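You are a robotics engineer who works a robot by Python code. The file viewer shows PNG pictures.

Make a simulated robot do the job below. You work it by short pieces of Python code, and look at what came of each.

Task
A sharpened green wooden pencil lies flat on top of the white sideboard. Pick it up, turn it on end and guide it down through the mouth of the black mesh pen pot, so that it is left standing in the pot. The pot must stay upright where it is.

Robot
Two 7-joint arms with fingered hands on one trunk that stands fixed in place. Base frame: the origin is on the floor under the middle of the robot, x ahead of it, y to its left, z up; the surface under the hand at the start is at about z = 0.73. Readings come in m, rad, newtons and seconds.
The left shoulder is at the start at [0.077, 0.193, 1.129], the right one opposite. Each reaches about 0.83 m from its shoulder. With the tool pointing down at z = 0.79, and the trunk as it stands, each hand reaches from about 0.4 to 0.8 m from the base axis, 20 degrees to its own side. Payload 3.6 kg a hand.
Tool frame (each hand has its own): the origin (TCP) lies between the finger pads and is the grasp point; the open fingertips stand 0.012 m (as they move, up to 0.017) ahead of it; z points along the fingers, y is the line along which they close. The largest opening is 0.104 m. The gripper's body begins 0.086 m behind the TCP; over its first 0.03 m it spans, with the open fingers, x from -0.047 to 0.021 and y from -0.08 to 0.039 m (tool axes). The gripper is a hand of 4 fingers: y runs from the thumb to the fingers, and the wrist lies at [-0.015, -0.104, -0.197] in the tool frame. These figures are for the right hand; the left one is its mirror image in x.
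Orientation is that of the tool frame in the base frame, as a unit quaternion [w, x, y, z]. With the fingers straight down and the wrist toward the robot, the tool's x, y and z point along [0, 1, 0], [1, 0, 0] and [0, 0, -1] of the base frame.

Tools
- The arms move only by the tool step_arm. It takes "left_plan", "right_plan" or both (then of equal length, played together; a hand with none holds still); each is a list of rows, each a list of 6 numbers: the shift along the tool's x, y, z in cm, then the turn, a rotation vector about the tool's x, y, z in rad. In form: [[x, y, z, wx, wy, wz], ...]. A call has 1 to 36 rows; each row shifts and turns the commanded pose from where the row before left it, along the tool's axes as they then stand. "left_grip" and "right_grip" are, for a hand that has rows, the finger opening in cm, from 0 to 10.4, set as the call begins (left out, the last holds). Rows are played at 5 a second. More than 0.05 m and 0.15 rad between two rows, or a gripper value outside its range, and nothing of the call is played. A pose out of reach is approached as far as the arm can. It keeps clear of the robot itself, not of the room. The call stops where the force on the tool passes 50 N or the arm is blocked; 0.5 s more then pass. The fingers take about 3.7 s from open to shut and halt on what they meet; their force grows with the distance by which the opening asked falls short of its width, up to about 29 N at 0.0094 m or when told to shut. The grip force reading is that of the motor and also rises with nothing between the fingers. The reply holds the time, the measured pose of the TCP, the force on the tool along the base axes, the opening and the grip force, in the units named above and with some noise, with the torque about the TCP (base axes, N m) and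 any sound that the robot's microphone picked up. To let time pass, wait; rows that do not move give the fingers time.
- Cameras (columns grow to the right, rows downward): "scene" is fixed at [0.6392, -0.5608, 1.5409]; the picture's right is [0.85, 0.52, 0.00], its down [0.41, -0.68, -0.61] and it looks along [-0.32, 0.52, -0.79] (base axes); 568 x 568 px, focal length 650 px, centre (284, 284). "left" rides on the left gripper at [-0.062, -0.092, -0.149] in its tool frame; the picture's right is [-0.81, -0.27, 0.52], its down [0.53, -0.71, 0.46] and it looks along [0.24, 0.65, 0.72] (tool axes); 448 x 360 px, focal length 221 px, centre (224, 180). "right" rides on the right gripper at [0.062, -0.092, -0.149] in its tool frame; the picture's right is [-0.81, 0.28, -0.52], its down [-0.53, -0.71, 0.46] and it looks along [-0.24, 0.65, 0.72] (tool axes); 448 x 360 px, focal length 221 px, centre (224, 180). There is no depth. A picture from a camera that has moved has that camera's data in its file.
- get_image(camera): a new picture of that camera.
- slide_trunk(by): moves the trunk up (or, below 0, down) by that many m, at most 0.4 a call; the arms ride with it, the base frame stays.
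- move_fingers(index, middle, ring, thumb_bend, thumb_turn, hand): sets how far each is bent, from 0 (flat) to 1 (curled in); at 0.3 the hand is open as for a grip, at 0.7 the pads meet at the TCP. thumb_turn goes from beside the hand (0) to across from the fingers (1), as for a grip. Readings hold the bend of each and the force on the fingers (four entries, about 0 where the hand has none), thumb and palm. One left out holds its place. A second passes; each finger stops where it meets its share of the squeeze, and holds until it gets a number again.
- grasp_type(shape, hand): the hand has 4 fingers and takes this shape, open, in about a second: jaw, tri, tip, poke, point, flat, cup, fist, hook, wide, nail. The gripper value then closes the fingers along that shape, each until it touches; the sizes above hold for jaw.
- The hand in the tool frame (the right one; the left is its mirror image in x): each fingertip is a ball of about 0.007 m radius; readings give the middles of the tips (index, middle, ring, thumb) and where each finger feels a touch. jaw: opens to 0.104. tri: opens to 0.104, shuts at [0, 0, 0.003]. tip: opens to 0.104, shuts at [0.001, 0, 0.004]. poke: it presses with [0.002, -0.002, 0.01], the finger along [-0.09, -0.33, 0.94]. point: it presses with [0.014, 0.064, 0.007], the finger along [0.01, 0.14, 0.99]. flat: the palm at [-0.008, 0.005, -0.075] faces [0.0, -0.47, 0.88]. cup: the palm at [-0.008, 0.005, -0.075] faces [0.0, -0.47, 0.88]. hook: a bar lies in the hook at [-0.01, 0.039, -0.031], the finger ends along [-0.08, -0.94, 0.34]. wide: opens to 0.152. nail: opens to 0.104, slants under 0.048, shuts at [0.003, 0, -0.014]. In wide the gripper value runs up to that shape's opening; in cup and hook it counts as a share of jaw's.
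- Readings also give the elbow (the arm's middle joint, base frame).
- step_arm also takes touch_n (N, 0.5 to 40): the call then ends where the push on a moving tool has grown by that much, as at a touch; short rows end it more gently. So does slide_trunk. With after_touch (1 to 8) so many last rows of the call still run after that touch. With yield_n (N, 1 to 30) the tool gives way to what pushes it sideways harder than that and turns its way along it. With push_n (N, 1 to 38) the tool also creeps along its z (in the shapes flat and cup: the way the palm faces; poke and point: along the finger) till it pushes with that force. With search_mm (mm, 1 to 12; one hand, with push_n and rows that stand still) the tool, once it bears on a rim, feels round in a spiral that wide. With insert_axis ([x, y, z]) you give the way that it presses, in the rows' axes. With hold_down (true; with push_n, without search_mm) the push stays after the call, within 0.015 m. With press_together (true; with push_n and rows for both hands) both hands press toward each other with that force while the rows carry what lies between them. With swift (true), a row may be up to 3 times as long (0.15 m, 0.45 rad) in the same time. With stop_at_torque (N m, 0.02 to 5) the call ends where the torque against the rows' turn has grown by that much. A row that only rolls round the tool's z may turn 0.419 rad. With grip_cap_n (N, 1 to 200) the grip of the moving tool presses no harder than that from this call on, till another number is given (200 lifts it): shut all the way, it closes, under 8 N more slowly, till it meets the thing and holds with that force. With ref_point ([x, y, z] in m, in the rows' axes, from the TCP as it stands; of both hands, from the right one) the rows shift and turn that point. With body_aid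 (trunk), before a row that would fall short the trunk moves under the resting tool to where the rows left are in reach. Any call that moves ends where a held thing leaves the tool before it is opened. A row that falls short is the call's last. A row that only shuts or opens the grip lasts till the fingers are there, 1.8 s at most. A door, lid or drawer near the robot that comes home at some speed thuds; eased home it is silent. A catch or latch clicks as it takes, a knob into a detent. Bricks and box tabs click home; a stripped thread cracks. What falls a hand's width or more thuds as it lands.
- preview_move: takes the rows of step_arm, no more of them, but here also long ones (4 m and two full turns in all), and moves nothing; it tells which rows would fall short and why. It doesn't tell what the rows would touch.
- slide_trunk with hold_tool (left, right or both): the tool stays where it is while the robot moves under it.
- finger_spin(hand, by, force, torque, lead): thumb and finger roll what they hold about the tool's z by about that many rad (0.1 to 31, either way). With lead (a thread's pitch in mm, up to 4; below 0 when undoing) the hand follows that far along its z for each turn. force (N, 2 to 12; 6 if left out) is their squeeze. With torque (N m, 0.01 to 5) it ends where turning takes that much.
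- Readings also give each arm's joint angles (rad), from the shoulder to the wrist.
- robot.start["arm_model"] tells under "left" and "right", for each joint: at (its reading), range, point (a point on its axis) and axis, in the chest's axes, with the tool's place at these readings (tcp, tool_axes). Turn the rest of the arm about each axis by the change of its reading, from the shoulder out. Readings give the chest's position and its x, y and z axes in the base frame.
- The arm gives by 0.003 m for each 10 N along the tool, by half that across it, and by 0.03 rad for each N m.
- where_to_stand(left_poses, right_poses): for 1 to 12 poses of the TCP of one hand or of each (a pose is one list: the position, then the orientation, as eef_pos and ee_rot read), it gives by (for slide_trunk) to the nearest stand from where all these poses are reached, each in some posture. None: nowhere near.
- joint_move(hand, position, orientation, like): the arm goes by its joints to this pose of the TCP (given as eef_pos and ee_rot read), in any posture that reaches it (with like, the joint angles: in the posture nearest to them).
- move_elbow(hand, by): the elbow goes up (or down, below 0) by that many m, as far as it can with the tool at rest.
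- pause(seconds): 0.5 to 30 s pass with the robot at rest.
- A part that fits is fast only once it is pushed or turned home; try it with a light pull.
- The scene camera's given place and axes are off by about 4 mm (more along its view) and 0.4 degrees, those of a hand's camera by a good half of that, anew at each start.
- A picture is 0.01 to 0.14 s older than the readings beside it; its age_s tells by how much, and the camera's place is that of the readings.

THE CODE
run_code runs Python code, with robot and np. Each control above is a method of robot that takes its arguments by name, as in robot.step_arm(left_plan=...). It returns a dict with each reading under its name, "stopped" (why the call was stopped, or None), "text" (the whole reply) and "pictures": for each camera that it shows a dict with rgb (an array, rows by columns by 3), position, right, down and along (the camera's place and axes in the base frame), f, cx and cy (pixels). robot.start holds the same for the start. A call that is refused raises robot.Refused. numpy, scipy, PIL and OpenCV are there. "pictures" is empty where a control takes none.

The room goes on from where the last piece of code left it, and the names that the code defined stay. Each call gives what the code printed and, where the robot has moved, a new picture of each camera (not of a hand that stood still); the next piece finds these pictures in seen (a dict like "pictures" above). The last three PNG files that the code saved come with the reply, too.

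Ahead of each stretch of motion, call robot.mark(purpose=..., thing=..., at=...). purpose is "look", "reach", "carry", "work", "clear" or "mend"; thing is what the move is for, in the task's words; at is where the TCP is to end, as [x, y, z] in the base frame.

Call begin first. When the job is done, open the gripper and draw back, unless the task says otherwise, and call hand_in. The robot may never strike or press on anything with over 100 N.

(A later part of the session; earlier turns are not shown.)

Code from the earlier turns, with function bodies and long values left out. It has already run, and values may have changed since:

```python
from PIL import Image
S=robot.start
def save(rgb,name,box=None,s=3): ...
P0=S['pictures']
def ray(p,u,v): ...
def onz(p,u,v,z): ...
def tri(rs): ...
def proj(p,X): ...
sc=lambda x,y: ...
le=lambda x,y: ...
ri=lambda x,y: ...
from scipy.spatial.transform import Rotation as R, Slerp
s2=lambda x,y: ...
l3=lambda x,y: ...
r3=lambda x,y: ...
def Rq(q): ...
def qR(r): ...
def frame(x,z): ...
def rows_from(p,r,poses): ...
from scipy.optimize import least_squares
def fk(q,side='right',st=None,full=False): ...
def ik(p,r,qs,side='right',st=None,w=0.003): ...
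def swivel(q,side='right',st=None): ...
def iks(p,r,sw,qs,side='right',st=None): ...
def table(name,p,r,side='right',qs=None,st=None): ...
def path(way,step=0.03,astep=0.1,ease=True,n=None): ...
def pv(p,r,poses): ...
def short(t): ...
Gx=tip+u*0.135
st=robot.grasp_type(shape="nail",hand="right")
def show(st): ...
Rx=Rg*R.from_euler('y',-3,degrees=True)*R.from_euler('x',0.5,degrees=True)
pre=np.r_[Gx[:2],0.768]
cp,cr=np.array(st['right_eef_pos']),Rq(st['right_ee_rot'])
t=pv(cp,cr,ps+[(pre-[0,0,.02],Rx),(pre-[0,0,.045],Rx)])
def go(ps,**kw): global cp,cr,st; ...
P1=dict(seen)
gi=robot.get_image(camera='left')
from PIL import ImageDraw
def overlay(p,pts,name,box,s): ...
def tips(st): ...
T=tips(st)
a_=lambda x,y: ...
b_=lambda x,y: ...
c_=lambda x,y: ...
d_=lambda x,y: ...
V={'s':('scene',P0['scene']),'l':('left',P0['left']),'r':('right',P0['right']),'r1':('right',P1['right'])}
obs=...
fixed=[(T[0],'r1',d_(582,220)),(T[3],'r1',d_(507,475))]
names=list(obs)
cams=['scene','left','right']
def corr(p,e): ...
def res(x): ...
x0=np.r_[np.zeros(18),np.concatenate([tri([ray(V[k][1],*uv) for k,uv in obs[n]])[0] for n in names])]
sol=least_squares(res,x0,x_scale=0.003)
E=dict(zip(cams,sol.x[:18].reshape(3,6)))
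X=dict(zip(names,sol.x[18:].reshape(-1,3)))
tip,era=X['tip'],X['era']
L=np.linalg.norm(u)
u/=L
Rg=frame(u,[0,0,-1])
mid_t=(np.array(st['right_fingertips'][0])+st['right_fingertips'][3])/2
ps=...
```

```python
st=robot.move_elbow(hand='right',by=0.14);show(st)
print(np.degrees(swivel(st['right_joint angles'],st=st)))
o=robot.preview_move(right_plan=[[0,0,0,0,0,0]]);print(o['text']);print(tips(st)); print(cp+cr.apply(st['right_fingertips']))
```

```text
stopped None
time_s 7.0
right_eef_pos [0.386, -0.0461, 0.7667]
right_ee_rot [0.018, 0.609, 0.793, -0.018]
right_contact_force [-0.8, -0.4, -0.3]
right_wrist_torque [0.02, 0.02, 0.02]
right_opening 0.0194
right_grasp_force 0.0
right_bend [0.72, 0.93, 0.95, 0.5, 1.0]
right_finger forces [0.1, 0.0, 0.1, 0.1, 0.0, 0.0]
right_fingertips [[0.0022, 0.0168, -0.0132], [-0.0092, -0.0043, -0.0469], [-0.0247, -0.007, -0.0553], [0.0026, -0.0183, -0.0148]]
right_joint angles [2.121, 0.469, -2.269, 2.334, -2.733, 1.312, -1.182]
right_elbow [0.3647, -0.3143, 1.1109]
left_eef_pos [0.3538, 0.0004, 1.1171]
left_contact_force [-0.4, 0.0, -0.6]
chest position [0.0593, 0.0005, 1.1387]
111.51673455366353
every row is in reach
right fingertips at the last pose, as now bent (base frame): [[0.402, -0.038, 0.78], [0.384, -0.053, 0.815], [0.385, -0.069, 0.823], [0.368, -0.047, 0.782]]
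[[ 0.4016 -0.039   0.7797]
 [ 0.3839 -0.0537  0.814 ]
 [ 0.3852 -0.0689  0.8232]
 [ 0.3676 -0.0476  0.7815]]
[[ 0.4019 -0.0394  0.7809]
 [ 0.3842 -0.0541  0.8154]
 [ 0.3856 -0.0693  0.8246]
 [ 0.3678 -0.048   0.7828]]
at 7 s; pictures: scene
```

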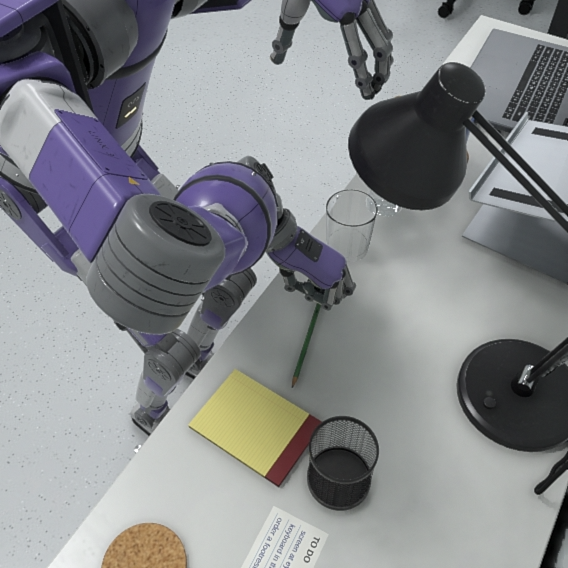

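```python
cp=np.array([0.3862,-0.0461,0.7670])
Rx=Rg*R.from_euler('y',-3,degrees=True)
SG=0.138
M=tip+u*SG;M[2]=0.744;Gt=M-Rx.apply(mid_t);print(M,Gt)
robot.mark(purpose="reach",thing="green pencil",at=[float(a) for a in Gt-[0,0,.004]])
ps=path([(cp,cr),(Gt,Rx)],n=6)
go(ps,touch_n=4);show(st);T=tips(st);print(T,(T[0]+T[3])/2-M)
p=corr(st['pictures']['right'],E['right'])
overlay(p,[tip,era,tip+u*SG,T[0],T[3]],'a.png',(150,150,320,290),7)
```

```text
[ 0.3829 -0.0411  0.744 ] [ 0.3844 -0.044   0.7301]
stopped None
time_s 9.1
right_eef_pos [0.3854, -0.0428, 0.7286]
right_ee_rot [0.019, 0.608, 0.793, -0.015]
right_contact_force [0.5, 0.4, -0.9]
right_wrist_torque [0.03, 0.04, 0.03]
right_opening 0.0194
right_grasp_force 0.0
right_bend [0.72, 0.93, 0.95, 0.5, 1.0]
right_finger forces [0.1, 0.1, 0.0, 0.0, 0.1, 0.0]
right_fingertips [[0.0022, 0.0168, -0.0132], [-0.0092, -0.0043, -0.0469], [-0.0247, -0.007, -0.0553], [0.0026, -0.0183, -0.0148]]
right_joint angles [2.021, 0.445, -2.302, 2.251, -2.836, 1.3, -1.157]
right_elbow [0.3675, -0.3072, 1.0802]
left_eef_pos [0.3539, 0.0007, 1.1171]
left_contact_force [0.8, -0.8, 0.6]
chest position [0.0594, 0.0007, 1.1387]
* right joints allow a turn about the tool's z of [5.76, 0.0]
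[[ 0.4009 -0.0357  0.7417]
 [ 0.3831 -0.0506  0.7759]
 [ 0.3844 -0.0658  0.785 ]
 [ 0.3669 -0.0443  0.7433]] [ 0.001   0.0011 -0.0015]
Traceback (most recent call last):
  File "code13", line 9, in <module>
    p=corr(st['pictures']['right'],E['right'])
           ~~~~~~~~~~~~~~^^^^^^^^^
KeyError: 'right'
at 9 s; pictures: scene, right
```

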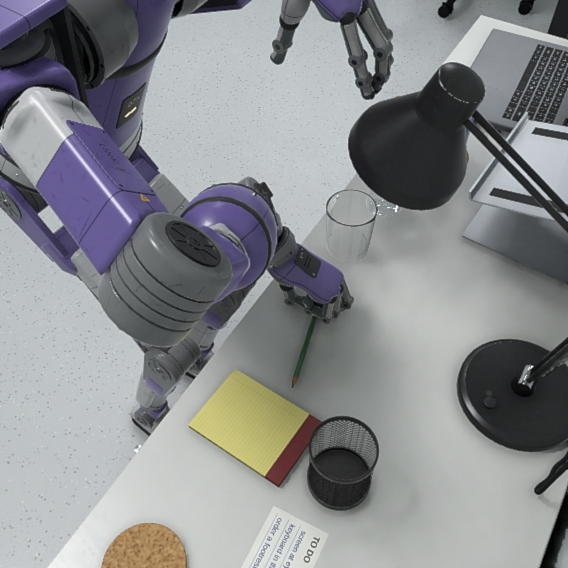

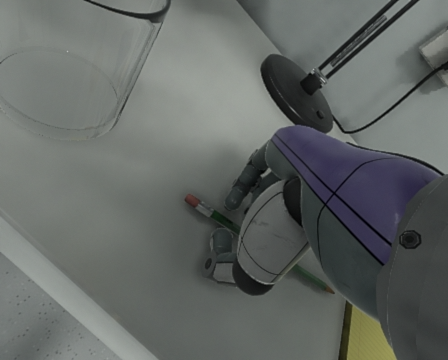

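```python
P2=dict(seen);p=corr(P2['right'],E['right'])
overlay(p,[tip,era,tip+u*SG,T[0],T[3]],'a.png',(170,160,340,300),7)
```

```text
at 9 s; pictures: a.png
```

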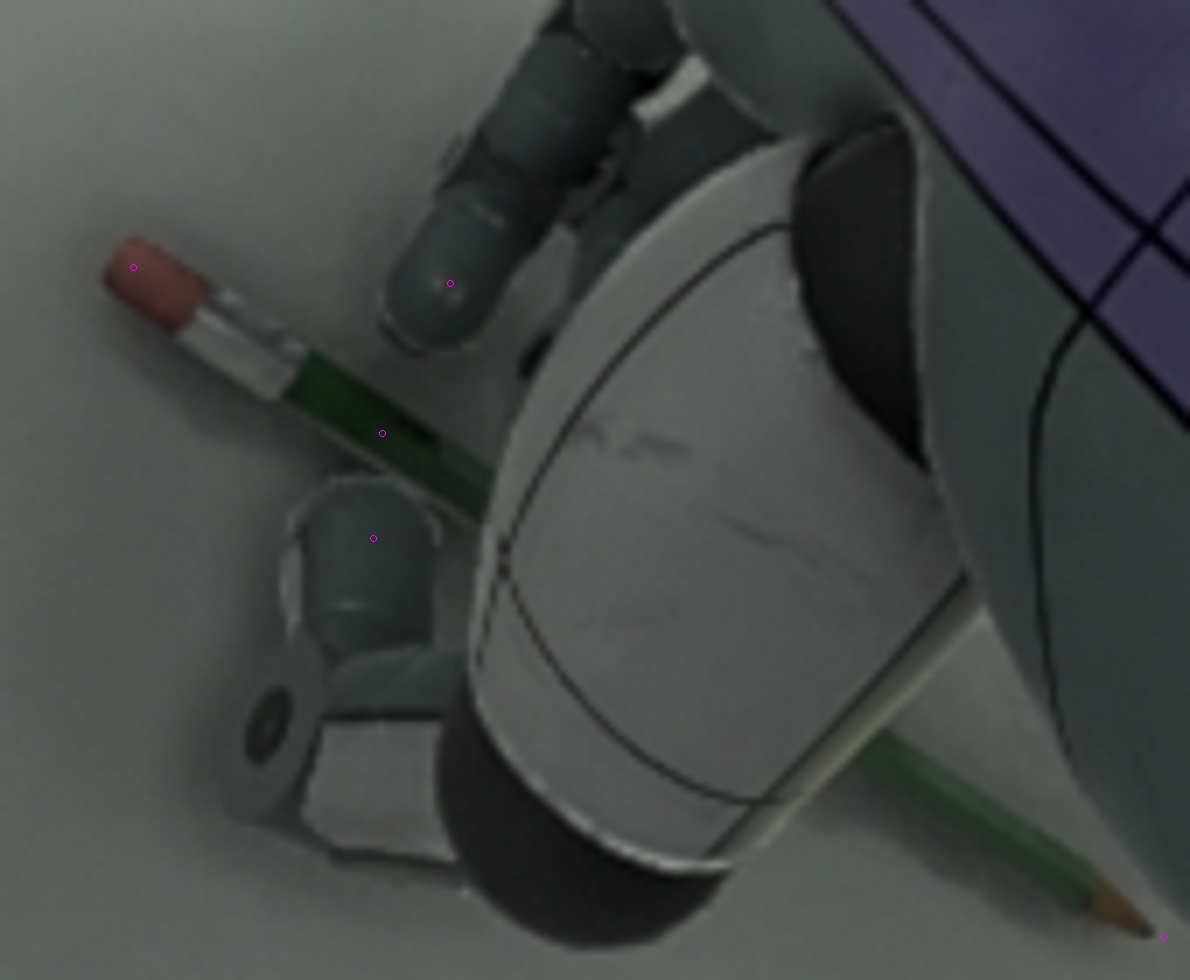

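```python
Z=[0,0,0,0,0,0]
st=robot.step_arm(right_plan=[[0,-0.05,0,0,0,0]]+[Z]*2,push_n=3);show(st);print(tips(st))
if st['right_contact_force'][2]>1.2 or max(st['right_finger forces'])>0.8:
    st=robot.step_arm(right_plan=[Z]*8,right_grip=0,grip_cap_n=5,push_n=3);show(st);print(tips(st))
```

```text
stopped None
time_s 9.9
right_eef_pos [0.3844, -0.044, 0.7275]
right_ee_rot [0.019, 0.608, 0.793, -0.015]
right_contact_force [-0.3, -0.1, 0.0]
right_wrist_torque [0.0, 0.0, 0.04]
right_opening 0.0194
right_grasp_force 0.0
right_bend [0.72, 0.93, 0.95, 0.5, 1.0]
right_finger forces [0.0, 0.0, 0.0, 0.0, 0.0, 0.0]
right_fingertips [[0.0022, 0.0168, -0.0132], [-0.0092, -0.0043, -0.0469], [-0.0247, -0.007, -0.0553], [0.0026, -0.0183, -0.0148]]
right_joint angles [2.014, 0.443, -2.306, 2.246, -2.843, 1.297, -1.157]
right_elbow [0.3672, -0.3046, 1.0803]
left_eef_pos [0.3539, 0.0006, 1.1172]
left_contact_force [-0.5, 0.2, -0.4]
chest position [0.0594, 0.0007, 1.1387]
* left_mean force [0.14, -0.25, 0.07]
* right_mean force [-0.08, -0.28, 0.02]
* right joints allow a turn about the tool's z of [5.76, 0.0]
[[ 0.3999 -0.0369  0.7406]
 [ 0.3821 -0.0518  0.7748]
 [ 0.3834 -0.067   0.7839]
 [ 0.3659 -0.0455  0.7422]]
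at 10 s; pictures: scene
```

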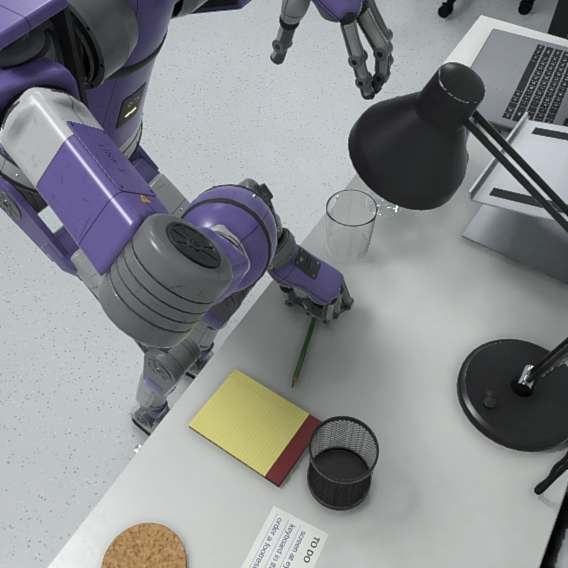

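```python
st=robot.step_arm(right_plan=[Z]*6,push_n=3);show(st);print(tips(st))
if st['right_contact_force'][2]>1.8 and max(st['right_finger forces'])>0.8:
    st=robot.step_arm(right_plan=[Z]*8,right_grip=0,grip_cap_n=5,push_n=3);show(st);print(tips(st))
P3=robot.get_image(camera='right')['pictures'];T=tips(st)
overlay(corr(P3['right'],E['right']),[tip,era,tip+u*SG,T[0],T[3]],'a.png',(170,160,340,300),7)
```

```text
stopped None
time_s 11.3
right_eef_pos [0.3861, -0.0444, 0.7235]
right_ee_rot [0.02, 0.608, 0.793, -0.014]
right_contact_force [0.8, -0.1, 3.0]
right_wrist_torque [0.02, -0.05, -0.03]
right_opening 0.0196
right_grasp_force 0.1
right_bend [0.72, 0.93, 0.95, 0.5, 1.0]
right_finger forces [2.6, 0.0, 0.0, 0.0, 0.0, 0.1]
right_fingertips [[0.0032, 0.0173, -0.0139], [-0.0092, -0.0043, -0.0469], [-0.0247, -0.007, -0.0553], [0.0026, -0.0183, -0.0148]]
right_joint angles [2.005, 0.443, -2.309, 2.236, -2.854, 1.295, -1.154]
right_elbow [0.366, -0.3077, 1.076]
left_eef_pos [0.3538, 0.0007, 1.1171]
left_contact_force [0.5, -0.3, -0.3]
chest position [0.0593, 0.0007, 1.1387]
* left_mean force [-0.02, 0.23, 0.18]
* right_mean force [0.29, 0.04, 1.28]
* right_touch [[0.0058, 0.0128, -0.0066], None, None, None]
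* right joints allow a turn about the tool's z of [5.76, 0.0]
[[ 0.4018 -0.0362  0.7373]
 [ 0.3836 -0.0522  0.7708]
 [ 0.3849 -0.0675  0.7799]
 [ 0.3675 -0.046   0.7381]]
stopped None
time_s 14.2
right_eef_pos [0.3864, -0.0445, 0.7237]
right_ee_rot [0.02, 0.609, 0.793, -0.014]
right_contact_force [1.2, -1.1, 4.4]
right_wrist_torque [0.03, -0.01, -0.02]
right_opening 0.0027
right_grasp_force 5.2
right_bend [0.75, 0.99, 1.0, 0.5, 1.0]
right_finger forces [8.8, 0.0, 0.1, 0.1, 4.7, 0.1]
right_fingertips [[0.0042, 0.0071, -0.0141], [-0.0086, -0.004, -0.0569], [-0.0254, -0.0061, -0.0648], [0.0029, -0.011, -0.0161]]
right_joint angles [2.005, 0.443, -2.307, 2.236, -2.854, 1.295, -1.154]
right_elbow [0.366, -0.3077, 1.076]
left_eef_pos [0.3537, 0.0006, 1.1172]
left_contact_force [0.0, 0.3, 0.4]
chest position [0.0592, 0.0006, 1.1387]
* left_mean force [-0.02, 0.0, 0.05]
* right_mean force [0.69, -0.23, 3.23]
* right_touch [[0.0046, 0.0057, -0.0083], None, None, [0.0015, -0.0047, -0.0112]]
* right joints allow a turn about the tool's z of [5.76, 0.0]
[[ 0.392  -0.038   0.7376]
 [ 0.3839 -0.0512  0.7809]
 [ 0.3861 -0.0676  0.7896]
 [ 0.3748 -0.0438  0.7396]]
at 14 s; pictures: scene, right, a.png
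```

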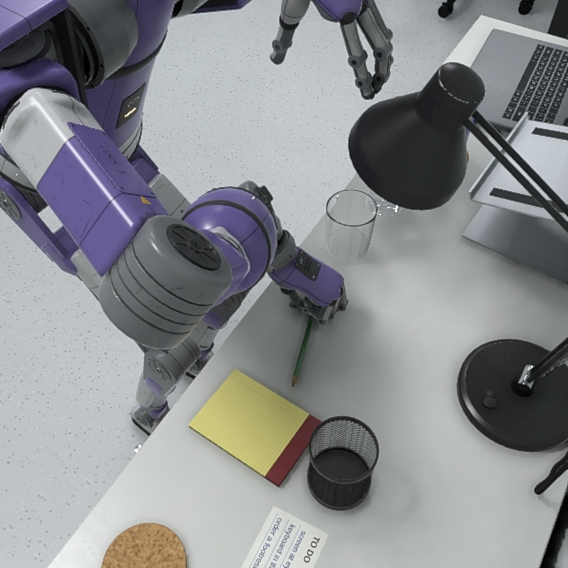

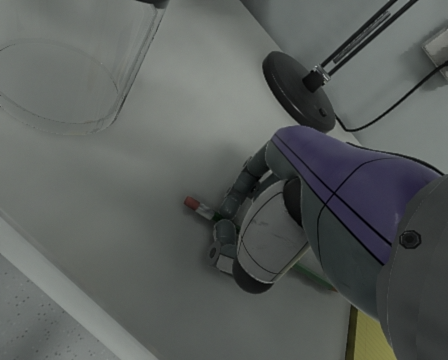

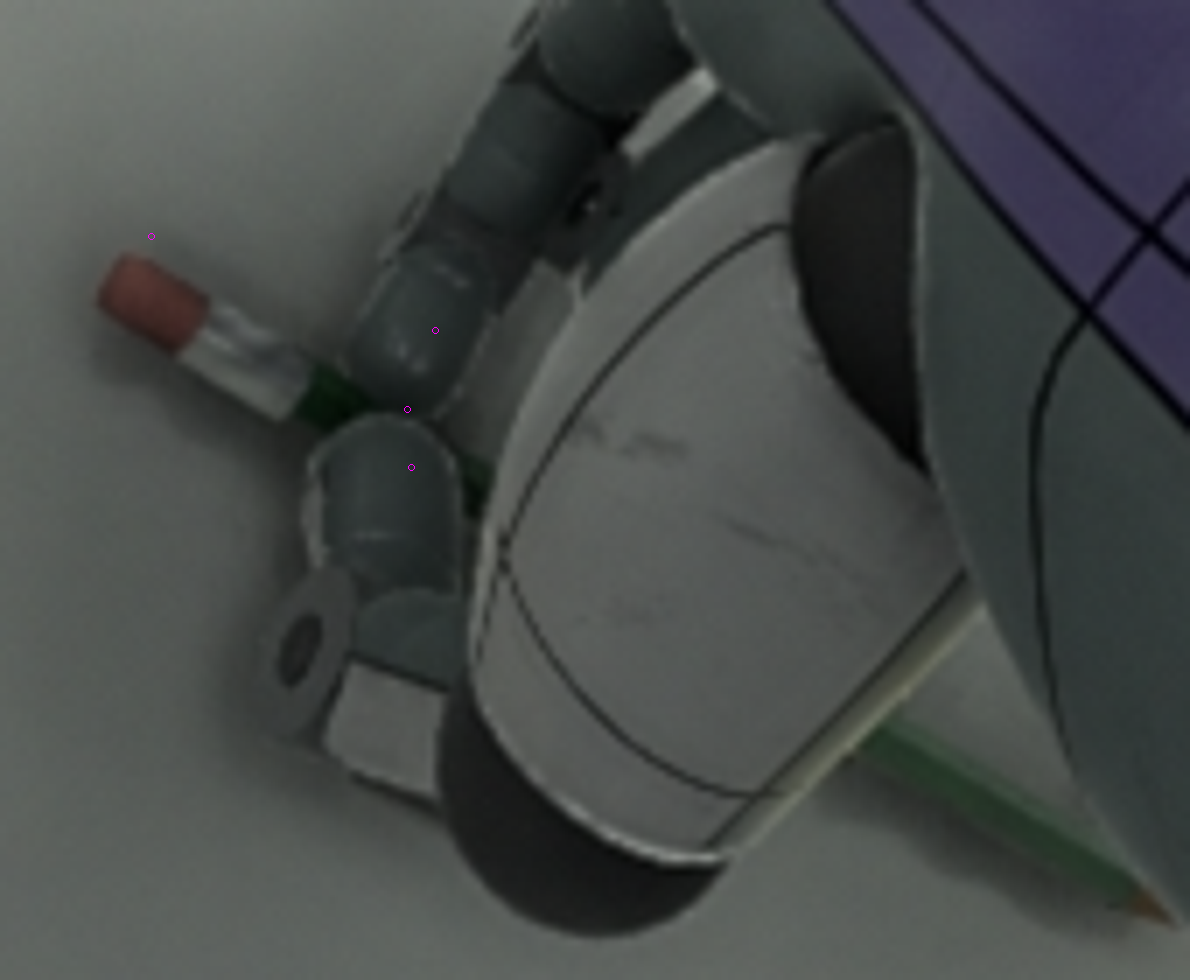

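```python
pot=np.array([0.535,-0.2555])
robot.mark(purpose="carry",thing="green pencil",at=[0.54,-0.245,0.875])
cp,cr=np.array(st['right_eef_pos']),Rq(st['right_ee_rot'])
ps=[(cp+[0,0,h],cr) for h in (0.005,0.013,0.021,0.029,0.037,0.045)]
go(ps);show(st)
P4=robot.get_image(camera='right')['pictures'];P4.update(robot.get_image(camera='scene')['pictures']);P4.update(robot.get_image(camera='left')['pictures']);T=tips(st);st4=st
overlay(corr(P4['right'],E['right']),[T[0],T[3]],'a.png',(170,160,350,320),7)
overlay(corr(P4['scene'],E['scene']),[T[0],T[3]],'b.png',(260,250,380,400),7)
overlay(corr(P4['left'],E['left']),[T[0],T[3]],'c.png',(280,180,420,300),7)
```

```text
stopped None
time_s 15.7
right_eef_pos [0.3849, -0.0443, 0.7686]
right_ee_rot [0.02, 0.608, 0.793, -0.014]
right_contact_force [0.6, 0.2, 0.3]
right_wrist_torque [0.0, -0.03, 0.0]
right_opening 0.0019
right_grasp_force 5.5
right_bend [0.75, 0.99, 1.0, 0.5, 1.0]
right_finger forces [4.6, 0.0, 0.0, 0.0, 4.5, 0.0]
right_fingertips [[0.0037, 0.0062, -0.0127], [-0.0086, -0.004, -0.0569], [-0.0254, -0.0061, -0.0648], [0.0018, -0.0111, -0.0153]]
right_joint angles [2.108, 0.476, -2.255, 2.34, -2.742, 1.326, -1.19]
right_elbow [0.3657, -0.3169, 1.1081]
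left_eef_pos [0.3538, 0.0007, 1.1172]
left_contact_force [-1.1, 0.6, 0.0]
chest position [0.0593, 0.0007, 1.1387]
* right_touch [[0.0022, 0.0009, -0.01], None, None, [0.0017, -0.0047, -0.0113]]
* right joints allow a turn about the tool's z of [5.236, -1.047]
at 16 s; pictures: scene, right, a.png, b.png, c.png
```

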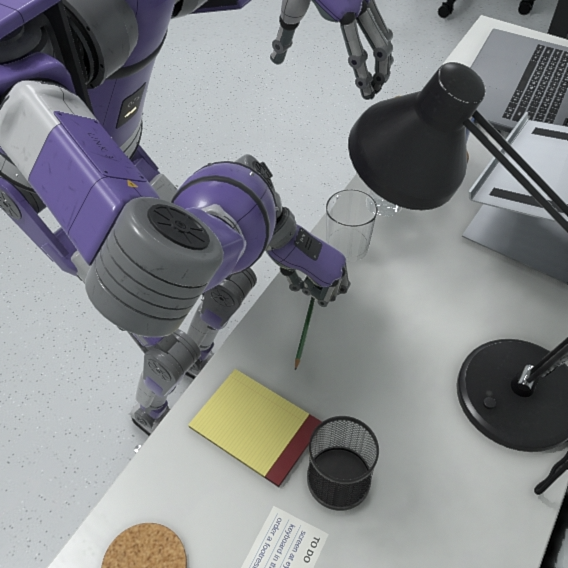

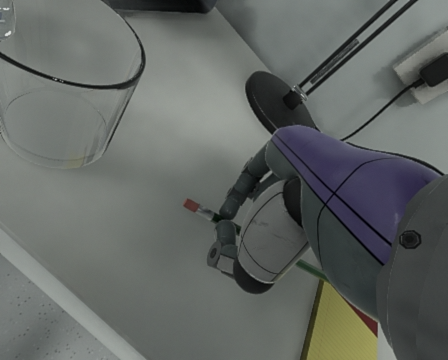

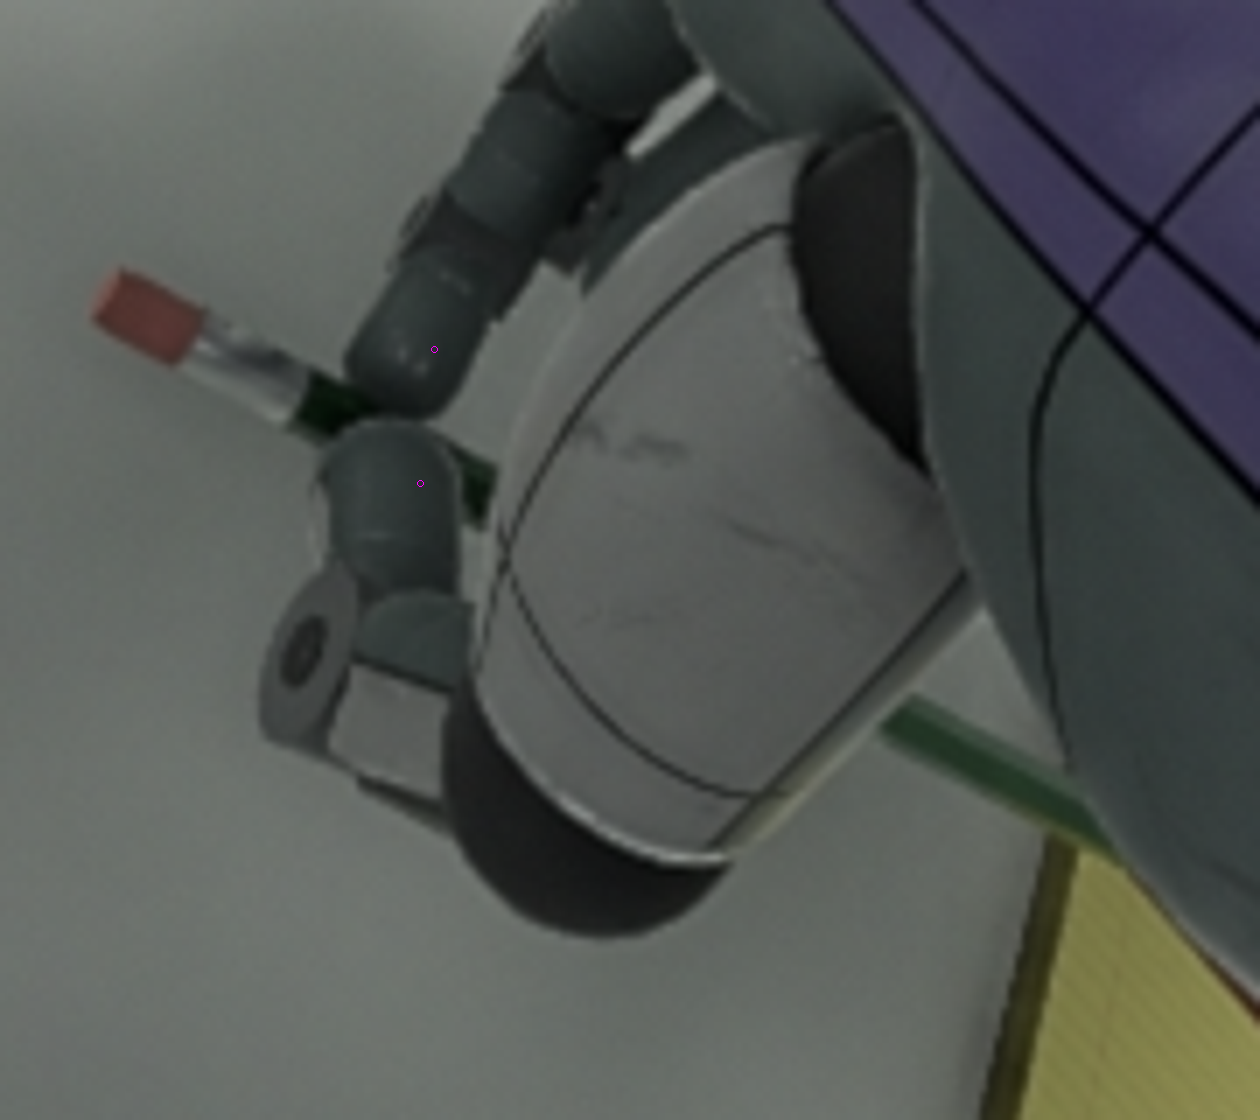

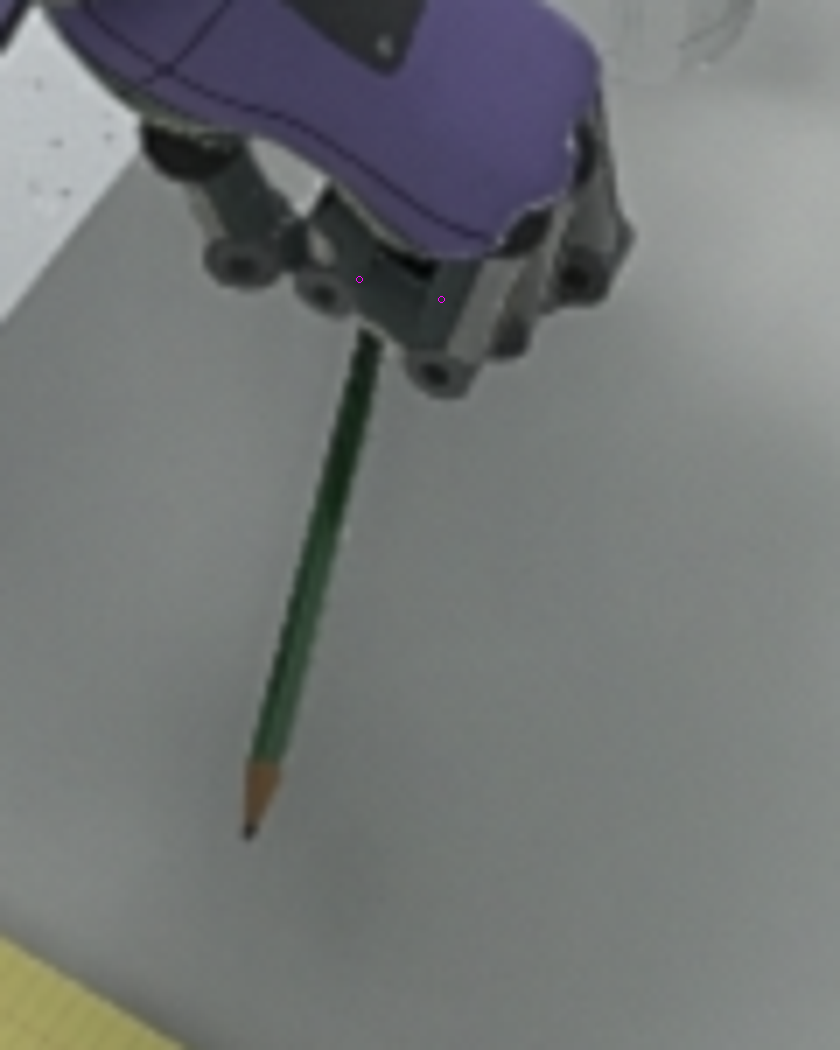

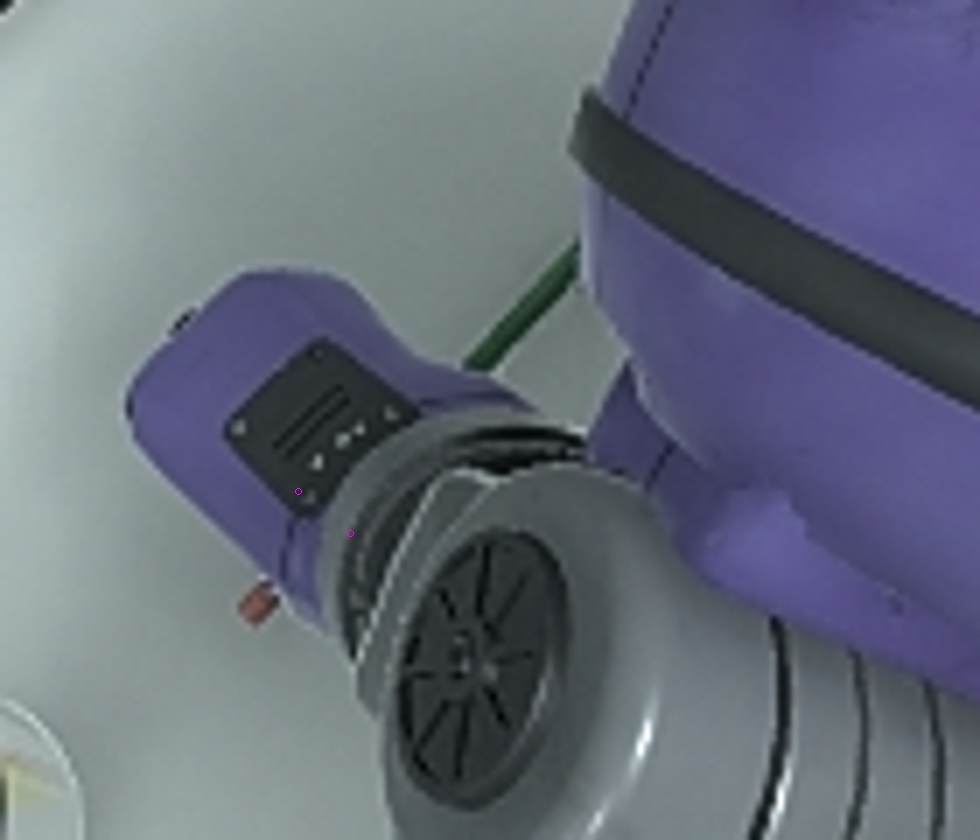

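```python
C4={k:corr(v,E[k]) for k,v in P4.items()}
hp,hr=np.array(st['right_eef_pos']),Rq(st['right_ee_rot'])
e4=tri([ray(C4['right'],170+108/7,160+295/7),ray(C4['left'],280+248/7,180+615/7)]);print('era',e4,hr.inv().apply(e4[0]-hp))
def plane(p,a,b):
    o,d1=ray(p,*a);_,d2=ray(p,*b);n=np.cross(d1,d2);return o,n/np.linalg.norm(n)
def hit(r,pl): o,d=r;return o+d*((pl[0]-o)@pl[1])/(d@pl[1])
rt=ray(C4['scene'],260+246/7,250+840/7)
t4=hit(rt,plane(C4['right'],(170+108/7,160+295/7),(170+1090/7,160+820/7)));print('tip',t4,hr.inv().apply(t4-hp),np.linalg.norm(t4-e4[0]))
tipT=hr.inv().apply(t4-hp);eraT=hr.inv().apply(e4[0]-hp);axT=(eraT-tipT)/np.linalg.norm(eraT-tipT);print(axT)
qc=np.array(st['right_joint angles'])
def potpose(yaw,tilt,ztip,lean=0):
    a=np.radians(yaw);Rp=frame([0,0,1],[np.cos(a),np.sin(a),0])*R.from_euler('y',-tilt,degrees=True)*R.from_euler('z',lean,degrees=True)
    ax=Rp.apply(axT);tp=np.r_[pot,0.79]+ax*(ztip-0.79)/ax[2]
    return tp-Rp.apply(tipT),Rp
for yaw,tilt,lean in [(50,5,0),(60,5,0),(70,5,0),(60,5,-10),(60,5,10),(75,10,0),(75,10,-10),(75,10,10)]:
    for zt in (0.85,0.74):
        p,r=potpose(yaw,tilt,zt,lean);print(yaw,tilt,lean,zt,p,r.apply(axT));q=np.array([0.48,0.48,0.34,2.05,-1.8,0.68,-2.24])
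        for sw in (20,40,60,80,100):
            q,e=iks(p,r,np.radians(sw),q,st=st);print('     ',sw,q.round(2))
```

```text
era (array([ 0.3682, -0.0085,  0.7751]), [0.0001, 0.0001]) [ 0.0385 -0.0068 -0.0084]
tip [ 0.4214 -0.1727  0.7846] [-0.1341  0.0019 -0.0095] 0.17286451146432585
[ 0.9987 -0.0505  0.0063]
50 5 0 0.85 [ 0.5484 -0.2318  0.9828] [0.0213 0.1039 0.9944]
      20 [ 0.51  0.32  0.28  2.2  -2.36  0.75 -1.93]
      40 [ 0.44  0.61  0.13  2.2  -2.55  0.55 -1.52]
      60 [ 0.43  0.91 -0.04  2.2  -2.99  0.43 -0.87]
      80 [ 0.53  1.2  -0.32  2.2  -3.53  0.47 -0.12]
      100 [ 1.44  1.42 -1.39  2.2  -3.84  0.64  0.4 ]
50 5 0 0.74 [ 0.5461 -0.2433  0.8728] [0.0213 0.1039 0.9944]
      20 [ 0.39  0.23  0.27  1.93 -1.98  0.52 -2.47]
      40 [ 0.34  0.5   0.08  1.93 -2.14  0.25 -2.1 ]
      60 [ 0.35  0.78 -0.14  1.93 -3.61  0.14 -0.43]
      80 [ 0.48  1.04 -0.46  1.93 -4.26  0.37  0.42]
      100 [ 0.96  1.24 -1.12  1.93 -4.3   0.64  0.68]
60 5 0 0.85 [ 0.5441 -0.2298  0.9828] [0.0029 0.1061 0.9944]
      20 [ 0.56  0.34  0.34  2.1  -2.02  0.85 -2.2 ]
      40 [ 0.47  0.62  0.19  2.1  -2.02  0.57 -1.99]
      60 [ 0.43  0.91  0.03  2.1  -2.22  0.3  -1.6 ]
      80 [ 0.48  1.2  -0.22  2.1  -3.42  0.17 -0.22]
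      100 [ 1.27  1.45 -1.18  2.1  -4.17  0.38  0.72]
60 5 0 0.74 [ 0.5438 -0.2416  0.8728] [0.0029 0.1061 0.9944]
      20 [ 0.46  0.26  0.33  1.83 -1.71  0.72 -2.71]
      40 [ 0.39  0.52  0.13  1.83 -1.53  0.44 -2.68]
      60 [ 0.39  0.79 -0.09  1.83 -1.08  0.16 -2.94]
      80 [ 0.49  1.04 -0.4   1.83 -2.   -0.18 -1.83]
      100 [ 0.91  1.25 -1.01  1.83 -1.6  -0.46 -2.04]
70 5 0 0.85 [ 0.5395 -0.2286  0.9828] [-0.0156  0.1049  0.9944]
      20 [ 0.62  0.38  0.37  1.98 -1.76  0.98 -2.39]
      40 [ 0.53  0.65  0.21  1.98 -1.62  0.69 -2.34]
      60 [ 0.48  0.93  0.04  1.98 -1.41  0.38 -2.38]
      80 [ 0.54  1.21 -0.22  1.98 -0.57  0.12 -3.05]
      100 [ 1.29  1.44 -1.16  1.98  1.25  0.27 -4.71]
70 5 0 0.74 [ 0.5412 -0.2403  0.8728] [-0.0156  0.1049  0.9944]
      20 [ 0.54  0.3   0.36  1.7  -1.55  0.93 -2.84]
      40 [ 0.47  0.55  0.15  1.7  -1.29  0.66 -2.89]
      60 [ 0.46  0.8  -0.09  1.7  -0.86  0.42 -3.14]
      80 [ 0.57  1.05 -0.41  1.7   0.04  0.3  -3.86]
      100 [ 0.97  1.24 -1.02  1.7   0.9   0.43 -4.55]
60 5 -10 0.85 [ 0.5145 -0.213   0.9804] [-0.1477  0.1906  0.9705]
      20 [ 0.44  0.29  0.35  2.17 -1.9   0.75 -2.46]
      40 [ 0.35  0.57  0.21  2.17 -1.91  0.45 -2.28]
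      60 [ 0.3   0.87  0.06  2.17 -2.3   0.16 -1.73]
      80 [ 0.33  1.16 -0.15  2.17 -1.02 -0.21 -2.85]
      100 [ 0.86  1.44 -0.85  2.17 -1.24 -0.51 -2.46]
60 5 -10 0.74 [ 0.5313 -0.2346  0.8704] [-0.1477  0.1906  0.9705]
      20 [ 0.42  0.24  0.34  1.81 -1.49  0.69 -3.07]
      40 [ 0.36  0.49  0.13  1.81 -1.18  0.41 -3.19]
      60 [ 0.35  0.76 -0.1   1.81 -0.31  0.21 -3.88]
      80 [ 0.46  1.01 -0.41  1.81  0.95  0.31 -4.97]
      100 [ 0.84  1.22 -0.98  1.81  1.39  0.58 -5.22]
60 5 10 0.85 [ 0.5733 -0.2469  0.9811] [0.1535 0.0185 0.988 ]
      20 [ 0.67  0.4   0.32  2.   -2.07  0.96 -2.  ]
      40 [ 0.6   0.67  0.15  2.   -2.03  0.69 -1.81]
      60 [ 0.57  0.95 -0.04  2.   -2.08  0.42 -1.54]
      80 [ 0.69  1.23 -0.35  2.   -2.61  0.19 -0.82]
      100 [ 1.65  1.42 -1.49  2.   -3.95  0.24  0.72]
60 5 10 0.74 [ 0.5563 -0.249   0.8711] [0.1535 0.0185 0.988 ]
      20 [ 0.51  0.29  0.33  1.83 -1.87  0.8  -2.41]
      40 [ 0.44  0.55  0.13  1.83 -1.76  0.52 -2.3 ]
      60 [ 0.43  0.81 -0.09  1.83 -1.66  0.24 -2.19]
      80 [ 0.55  1.07 -0.41  1.83 -1.55 -0.05 -2.1 ]
      100 [ 1.01  1.27 -1.07  1.83 -1.45 -0.33 -1.99]
75 10 0 0.85 [ 0.5415 -0.2121  0.9804] [-0.0023  0.1866  0.9824]
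      20 [ 0.69  0.41  0.33  1.95 -1.78  1.08 -2.41]
      40 [ 0.61  0.68  0.16  1.95 -1.62  0.79 -2.36]
      60 [ 0.58  0.95 -0.03  1.95 -1.42  0.49 -2.38]
      80 [ 0.7   1.23 -0.35  1.95 -0.92  0.21 -2.72]
      100 [ 1.62  1.42 -1.46  1.95  0.88  0.2  -4.36]
75 10 0 0.74 [ 0.5417 -0.233   0.8704] [-0.0023  0.1866  0.9824]
      20 [ 0.6   0.33  0.35  1.68 -1.61  1.03 -2.83]
      40 [ 0.53  0.58  0.13  1.68 -1.37  0.76 -2.86]
      60 [ 0.53  0.83 -0.11  1.68 -1.01  0.51 -3.03]
      80 [ 0.64  1.07 -0.45  1.68 -0.31  0.34 -3.55]
      100 [ 1.08  1.25 -1.1   1.68  0.62  0.39 -4.3 ]
75 10 -10 0.85 [ 0.5084 -0.2036  0.9781] [-0.1702  0.2272  0.9589]
      20 [ 0.57  0.36  0.38  2.03 -1.66  1.03 -2.64]
      40 [ 0.48  0.63  0.23  2.03 -1.49  0.72 -2.64]
      60 [ 0.42  0.91  0.07  2.03 -1.22  0.42 -2.76]
      80 [ 0.44  1.2  -0.16  2.03 -0.35  0.19 -3.49]
      100 [ 1.08  1.45 -0.98  2.03  1.02  0.31 -4.72]
75 10 -10 0.74 [ 0.5279 -0.2297  0.8681] [-0.1702  0.2272  0.9589]
      20 [ 0.56  0.31  0.37  1.66 -1.46  1.02 -3.11]
      40 [ 0.49  0.55  0.15  1.66 -1.18  0.76 -3.19]
      60 [ 0.48  0.8  -0.09  1.66 -0.75  0.54 -3.44]
      80 [ 0.59  1.04 -0.42  1.66 -0.06  0.43 -3.97]
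      100 [ 0.97  1.23 -1.02  1.66  0.67  0.52 -4.53]
75 10 10 0.85 [ 0.5742 -0.2212  0.9787] [0.1656 0.1404 0.9761]
      20 [ 0.81  0.45  0.27  1.84 -1.86  1.15 -2.22]
      40 [ 0.76  0.71  0.08  1.84 -1.7   0.87 -2.15]
      60 [ 0.77  0.98 -0.16  1.84 -1.51  0.58 -2.14]
      80 [ 0.99  1.23 -0.58  1.84 -1.17  0.3  -2.29]
      100 [ 1.89  1.35 -1.68  1.84  0.22  0.14 -3.5 ]
75 10 10 0.74 [ 0.5556 -0.237   0.8687] [0.1656 0.1404 0.9761]
      20 [ 0.65  0.36  0.33  1.68 -1.74  1.07 -2.59]
      40 [ 0.59  0.6   0.11  1.68 -1.52  0.81 -2.57]
      60 [ 0.59  0.85 -0.14  1.68 -1.24  0.54 -2.65]
      80 [ 0.73  1.09 -0.5   1.68 -0.67  0.32 -3.02]
      100 [ 1.21  1.26 -1.19  1.68  0.44  0.29 -3.94]
at 16 s; pictures: none, as the robot has not moved
```

```python
def jpath(qa,qb,pa,ra,pb,rb,n=22):
    v=np.minimum(1,np.minimum(np.arange(1,n+1),np.arange(n,0,-1))/3.);s=np.cumsum(v)/v.sum()
    Pa,Ra=fk(qa,st=st);Pb,Rb=fk(qb,st=st);out=[]
    da=(ra*R.from_matrix(Ra).inv()).as_rotvec();db=(rb*R.from_matrix(Rb).inv()).as_rotvec()
    for x in s:
        P,Ro=fk(qa+(qb-qa)*x,st=st)
        out.append((P+(pa-Pa)*(1-x)+(pb-Pb)*x,R.from_rotvec(da*(1-x)+db*x)*R.from_matrix(Ro)))
    return out
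def clear(ps):
    m=9;lm=9
    for p,r in ps:
        for k in np.linspace(0,1,8):
            X_=p+r.apply(tipT+(eraT-tipT)*k);dr=max(0,np.linalg.norm(X_[:2]-pot)-0.043);dz=max(0,X_[2]-0.829);m=min(m,np.hypot(dr,dz),X_[2]-0.742)
            lm=min(lm,np.linalg.norm(X_-[0.47,-0.024,1.065])-0.07)
    return round(m,3),round(lm,3)
cands={}
for yaw,tilt,lean in [(55,8,0),(60,8,0),(65,8,0),(70,8,0),(55,8,6),(60,8,6),(65,8,6),(70,8,6),(75,8,6)]:
    pb,rb=potpose(yaw,tilt,0.86,lean);pl,_=potpose(yaw,tilt,0.735,lean)
    for sw in (50,70):
        qb,e=iks(pb,rb,np.radians(sw),np.array([0.48,0.7,0.14,2.05,-1.8,0.5,-2.0]),st=st)
        ps=jpath(qc,qb,cp,cr,pb,rb);dn=path([(pb,rb),(pl,rb)],n=7,ease=False)
        cands[(yaw,tilt,lean,sw)]=ps
        print(yaw,tilt,lean,sw,qb.round(2),clear(ps),short(pv(cp,cr,ps+dn)))
for p,r in cands[(65,8,6,50)]: print(p,p+r.apply(tipT),r.apply([0,0,1]))
```

```text
55 8 0 50 [ 0.5   0.79  0.04  2.18 -2.49  0.53 -1.45] (np.float64(0.024), np.float64(0.006)) every row is in reach
55 8 0 70 [ 0.53  1.09 -0.16  2.18 -2.95  0.39 -0.78] (np.float64(0.014), np.float64(0.04)) every row is in reach
60 8 0 50 [ 0.5   0.79  0.07  2.13 -2.2   0.51 -1.71] (np.float64(0.023), np.float64(0.005)) every row is in reach
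60 8 0 70 [ 0.52  1.09 -0.13  2.13 -2.62  0.29 -1.09] (np.float64(0.011), np.float64(0.041)) every row is in reach
65 8 0 50 [ 0.52  0.8   0.09  2.08 -1.93  0.52 -1.96] (np.float64(0.022), np.float64(0.005)) every row is in reach
65 8 0 70 [ 0.52  1.09 -0.11  2.08 -2.1   0.24 -1.6 ] (np.float64(0.006), np.float64(0.042)) every row is in reach
70 8 0 50 [ 0.55  0.81  0.1   2.02 -1.68  0.57 -2.19] (np.float64(0.021), np.float64(0.007)) every row is in reach
70 8 0 70 [ 0.55  1.1  -0.11  2.02 -1.54  0.26 -2.16] (np.float64(0.002), np.float64(0.036)) every row is in reach
55 8 6 50 [ 0.57  0.81  0.03  2.11 -2.4   0.6  -1.41] (np.float64(0.025), np.float64(0.021)) every row is in reach
55 8 6 70 [ 0.62  1.1  -0.2   2.11 -2.73  0.42 -0.87] (np.float64(0.014), np.float64(0.054)) every row is in reach
60 8 6 50 [ 0.59  0.82  0.04  2.06 -2.16  0.58 -1.64] (np.float64(0.024), np.float64(0.021)) every row is in reach
60 8 6 70 [ 0.62  1.11 -0.19  2.06 -2.42  0.34 -1.18] (np.float64(0.01), np.float64(0.055)) every row is in reach
65 8 6 50 [ 0.61  0.83  0.05  2.01 -1.93  0.59 -1.86] (np.float64(0.023), np.float64(0.021)) every row is in reach
65 8 6 70 [ 0.65  1.11 -0.18  2.01 -2.    0.31 -1.59] (np.float64(0.007), np.float64(0.055)) every row is in reach
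70 8 6 50 [ 0.64  0.83  0.04  1.95 -1.72  0.63 -2.06] (np.float64(0.023), np.float64(0.023)) every row is in reach
70 8 6 70 [ 0.68  1.11 -0.2   1.95 -1.58  0.33 -2.  ] (np.float64(0.003), np.float64(0.05)) every row is in reach
75 8 6 50 [ 0.68  0.84  0.03  1.89 -1.54  0.68 -2.23] (np.float64(0.022), np.float64(0.025)) every row is in reach
75 8 6 70 [ 0.73  1.11 -0.23  1.89 -1.26  0.4  -2.32] (np.float64(0.001), np.float64(0.049)) every row is in reach
[ 0.3833 -0.0346  0.7695] [ 0.4197 -0.1635  0.7811] [-0.0062 -0.018  -0.9998]
[ 0.3779 -0.0157  0.7724] [ 0.4142 -0.1452  0.7751] [-0.0468  0.0398 -0.9981]
[0.3719 0.0104 0.7796] [ 0.407  -0.119   0.7689] [-0.1036  0.1276 -0.9864]
[0.3689 0.0334 0.7898] [ 0.4014 -0.0948  0.7658] [-0.1542  0.2158 -0.9642]
[0.369  0.0528 0.8024] [ 0.398  -0.0731  0.7655] [-0.1969  0.3036 -0.9322]
[0.3724 0.0684 0.8168] [ 0.3969 -0.0542  0.7675] [-0.2305  0.3898 -0.8916]
[0.3791 0.0798 0.8323] [ 0.3982 -0.0385  0.7714] [-0.2538  0.4735 -0.8435]
[0.3888 0.0866 0.8485] [ 0.4021 -0.0264  0.7768] [-0.266   0.5534 -0.7893]
[0.4012 0.0887 0.8646] [ 0.4085 -0.018   0.7831] [-0.2666  0.6287 -0.7305]
[0.4161 0.0859 0.8803] [ 0.4171 -0.0138  0.79  ] [-0.2553  0.6982 -0.6688]
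[0.4328 0.0782 0.8951] [ 0.4277 -0.0138  0.7972] [-0.2324  0.761  -0.6057]
[0.4507 0.0655 0.9088] [ 0.44   -0.0183  0.8042] [-0.1982  0.8162 -0.5427]
[0.4692 0.0479 0.9212] [ 0.4535 -0.0274  0.8109] [-0.1536  0.863  -0.4812]
[0.4877 0.0257 0.9323] [ 0.4676 -0.041   0.8173] [-0.0995  0.9009 -0.4225]
[ 0.5054 -0.0009  0.9421] [ 0.4819 -0.0591  0.8232] [-0.0373  0.9293 -0.3675]
[ 0.5217 -0.0316  0.9508] [ 0.4958 -0.0815  0.8287] [ 0.0315  0.9479 -0.317 ]
[ 0.5361 -0.0658  0.9587] [ 0.5088 -0.1081  0.834 ] [ 0.1054  0.9566 -0.2715]
[ 0.548  -0.1031  0.9662] [ 0.5204 -0.1384  0.8395] [ 0.1827  0.9556 -0.2312]
[ 0.5571 -0.143   0.9738] [ 0.5302 -0.1722  0.8453] [ 0.2617  0.945  -0.1959]
[ 0.563  -0.1847  0.9819] [ 0.5377 -0.2088  0.852 ] [ 0.3408  0.9254 -0.1655]
[ 0.5651 -0.2132  0.9878] [ 0.5414 -0.2346  0.8572] [ 0.3929  0.9077 -0.1475]
[ 0.5656 -0.2276  0.9909] [ 0.5428 -0.2478  0.86  ] [ 0.4185  0.8975 -0.1392]
at 16 s; pictures: scene
```

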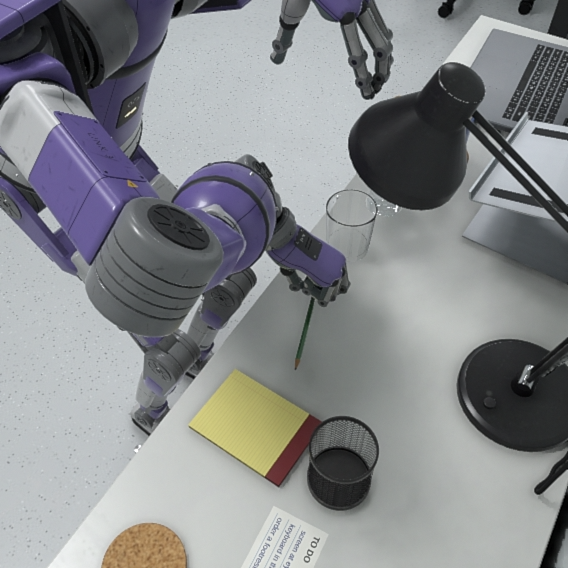

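```python
handpts=np.array([[0.062,-0.092,-0.149],[0.085,-0.092,-0.149],[-0.015,-0.104,-0.197],[0.024,0.05,-0.05],[-0.047,0.04,-0.08],[-0.04,0.03,-0.04],[-0.035,-0.005,-0.04],[0,-0.06,-0.05],[0,0,0]])
def cpath(pb,rb,bul,ro,n=22):
    v=np.minimum(1,np.minimum(np.arange(1,n+1),np.arange(n,0,-1))/3.);s=np.cumsum(v)/v.sum();sl=Slerp([0,1],R.concatenate([cr,rb]))
    return [(cp+(pb-cp)*x+np.array(bul)*4*x*(1-x),sl(np.clip(x+ro*x*(1-x),0,1))) for x in s]
def info(ps):
    sh=fk(qc,st=st,full=True)[2][1]
    d=min(np.linalg.norm(p+r.apply(handpts[2])-sh) for p,r in ps)
    l=min(np.linalg.norm(p+r.apply(handpts)-[0.47,-0.024,1.065],axis=1).min()-0.07 for p,r in ps)
    return round(float(d),3),round(float(l),3)
cands={}
for yaw,tilt,lean in [(58,8,3),(65,8,4),(72,8,5)]:
    pb,rb=potpose(yaw,tilt,0.86,lean);pl,_=potpose(yaw,tilt,0.735,lean)
    for bul in [(0,0,0.01),(0.025,0.01,0.01)]:
      for ro in (-0.4,0,0.4):
        ps=cpath(pb,rb,bul,ro);dn=path([(pb,rb),(pl,rb)],n=7,ease=False);cands[(yaw,bul,ro)]=ps
        print(yaw,bul,ro,[float(a) for a in clear(ps)],info(ps),short(pv(cp,cr,ps+dn)))
```

```text
58 (0, 0, 0.01) -0.4 [0.007, 0.091] (0.27, 0.082) every row is in reach
58 (0, 0, 0.01) 0 [0.0, 0.092] (0.267, 0.092) every row is in reach
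58 (0, 0, 0.01) 0.4 [0.0, 0.093] (0.267, 0.102) every row is in reach
58 (0.025, 0.01, 0.01) -0.4 [0.0, 0.089] (0.285, 0.057) every row is in reach
58 (0.025, 0.01, 0.01) 0 [0.0, 0.09] (0.282, 0.068) every row is in reach
58 (0.025, 0.01, 0.01) 0.4 [0.0, 0.091] (0.28, 0.079) every row is in reach
65 (0, 0, 0.01) -0.4 [0.006, 0.091] (0.272, 0.08) every row is in reach
65 (0, 0, 0.01) 0 [0.0, 0.092] (0.271, 0.09) every row is in reach
65 (0, 0, 0.01) 0.4 [0.0, 0.093] (0.27, 0.1) every row is in reach
65 (0.025, 0.01, 0.01) -0.4 [0.0, 0.089] (0.286, 0.056) every row is in reach
65 (0.025, 0.01, 0.01) 0 [0.0, 0.089] (0.284, 0.066) every row is in reach
65 (0.025, 0.01, 0.01) 0.4 [0.0, 0.09] (0.283, 0.077) every row is in reach
72 (0, 0, 0.01) -0.4 [0.004, 0.09] (0.275, 0.079) every row is in reach
72 (0, 0, 0.01) 0 [0.0, 0.091] (0.274, 0.088) every row is in reach
72 (0, 0, 0.01) 0.4 [0.0, 0.093] (0.274, 0.097) every row is in reach
72 (0.025, 0.01, 0.01) -0.4 [0.0, 0.088] (0.287, 0.054) every row is in reach
72 (0.025, 0.01, 0.01) 0 [0.0, 0.089] (0.286, 0.065) every row is in reach
72 (0.025, 0.01, 0.01) 0.4 [0.0, 0.09] (0.284, 0.075) every row is in reach
at 16 s; pictures: scene
```

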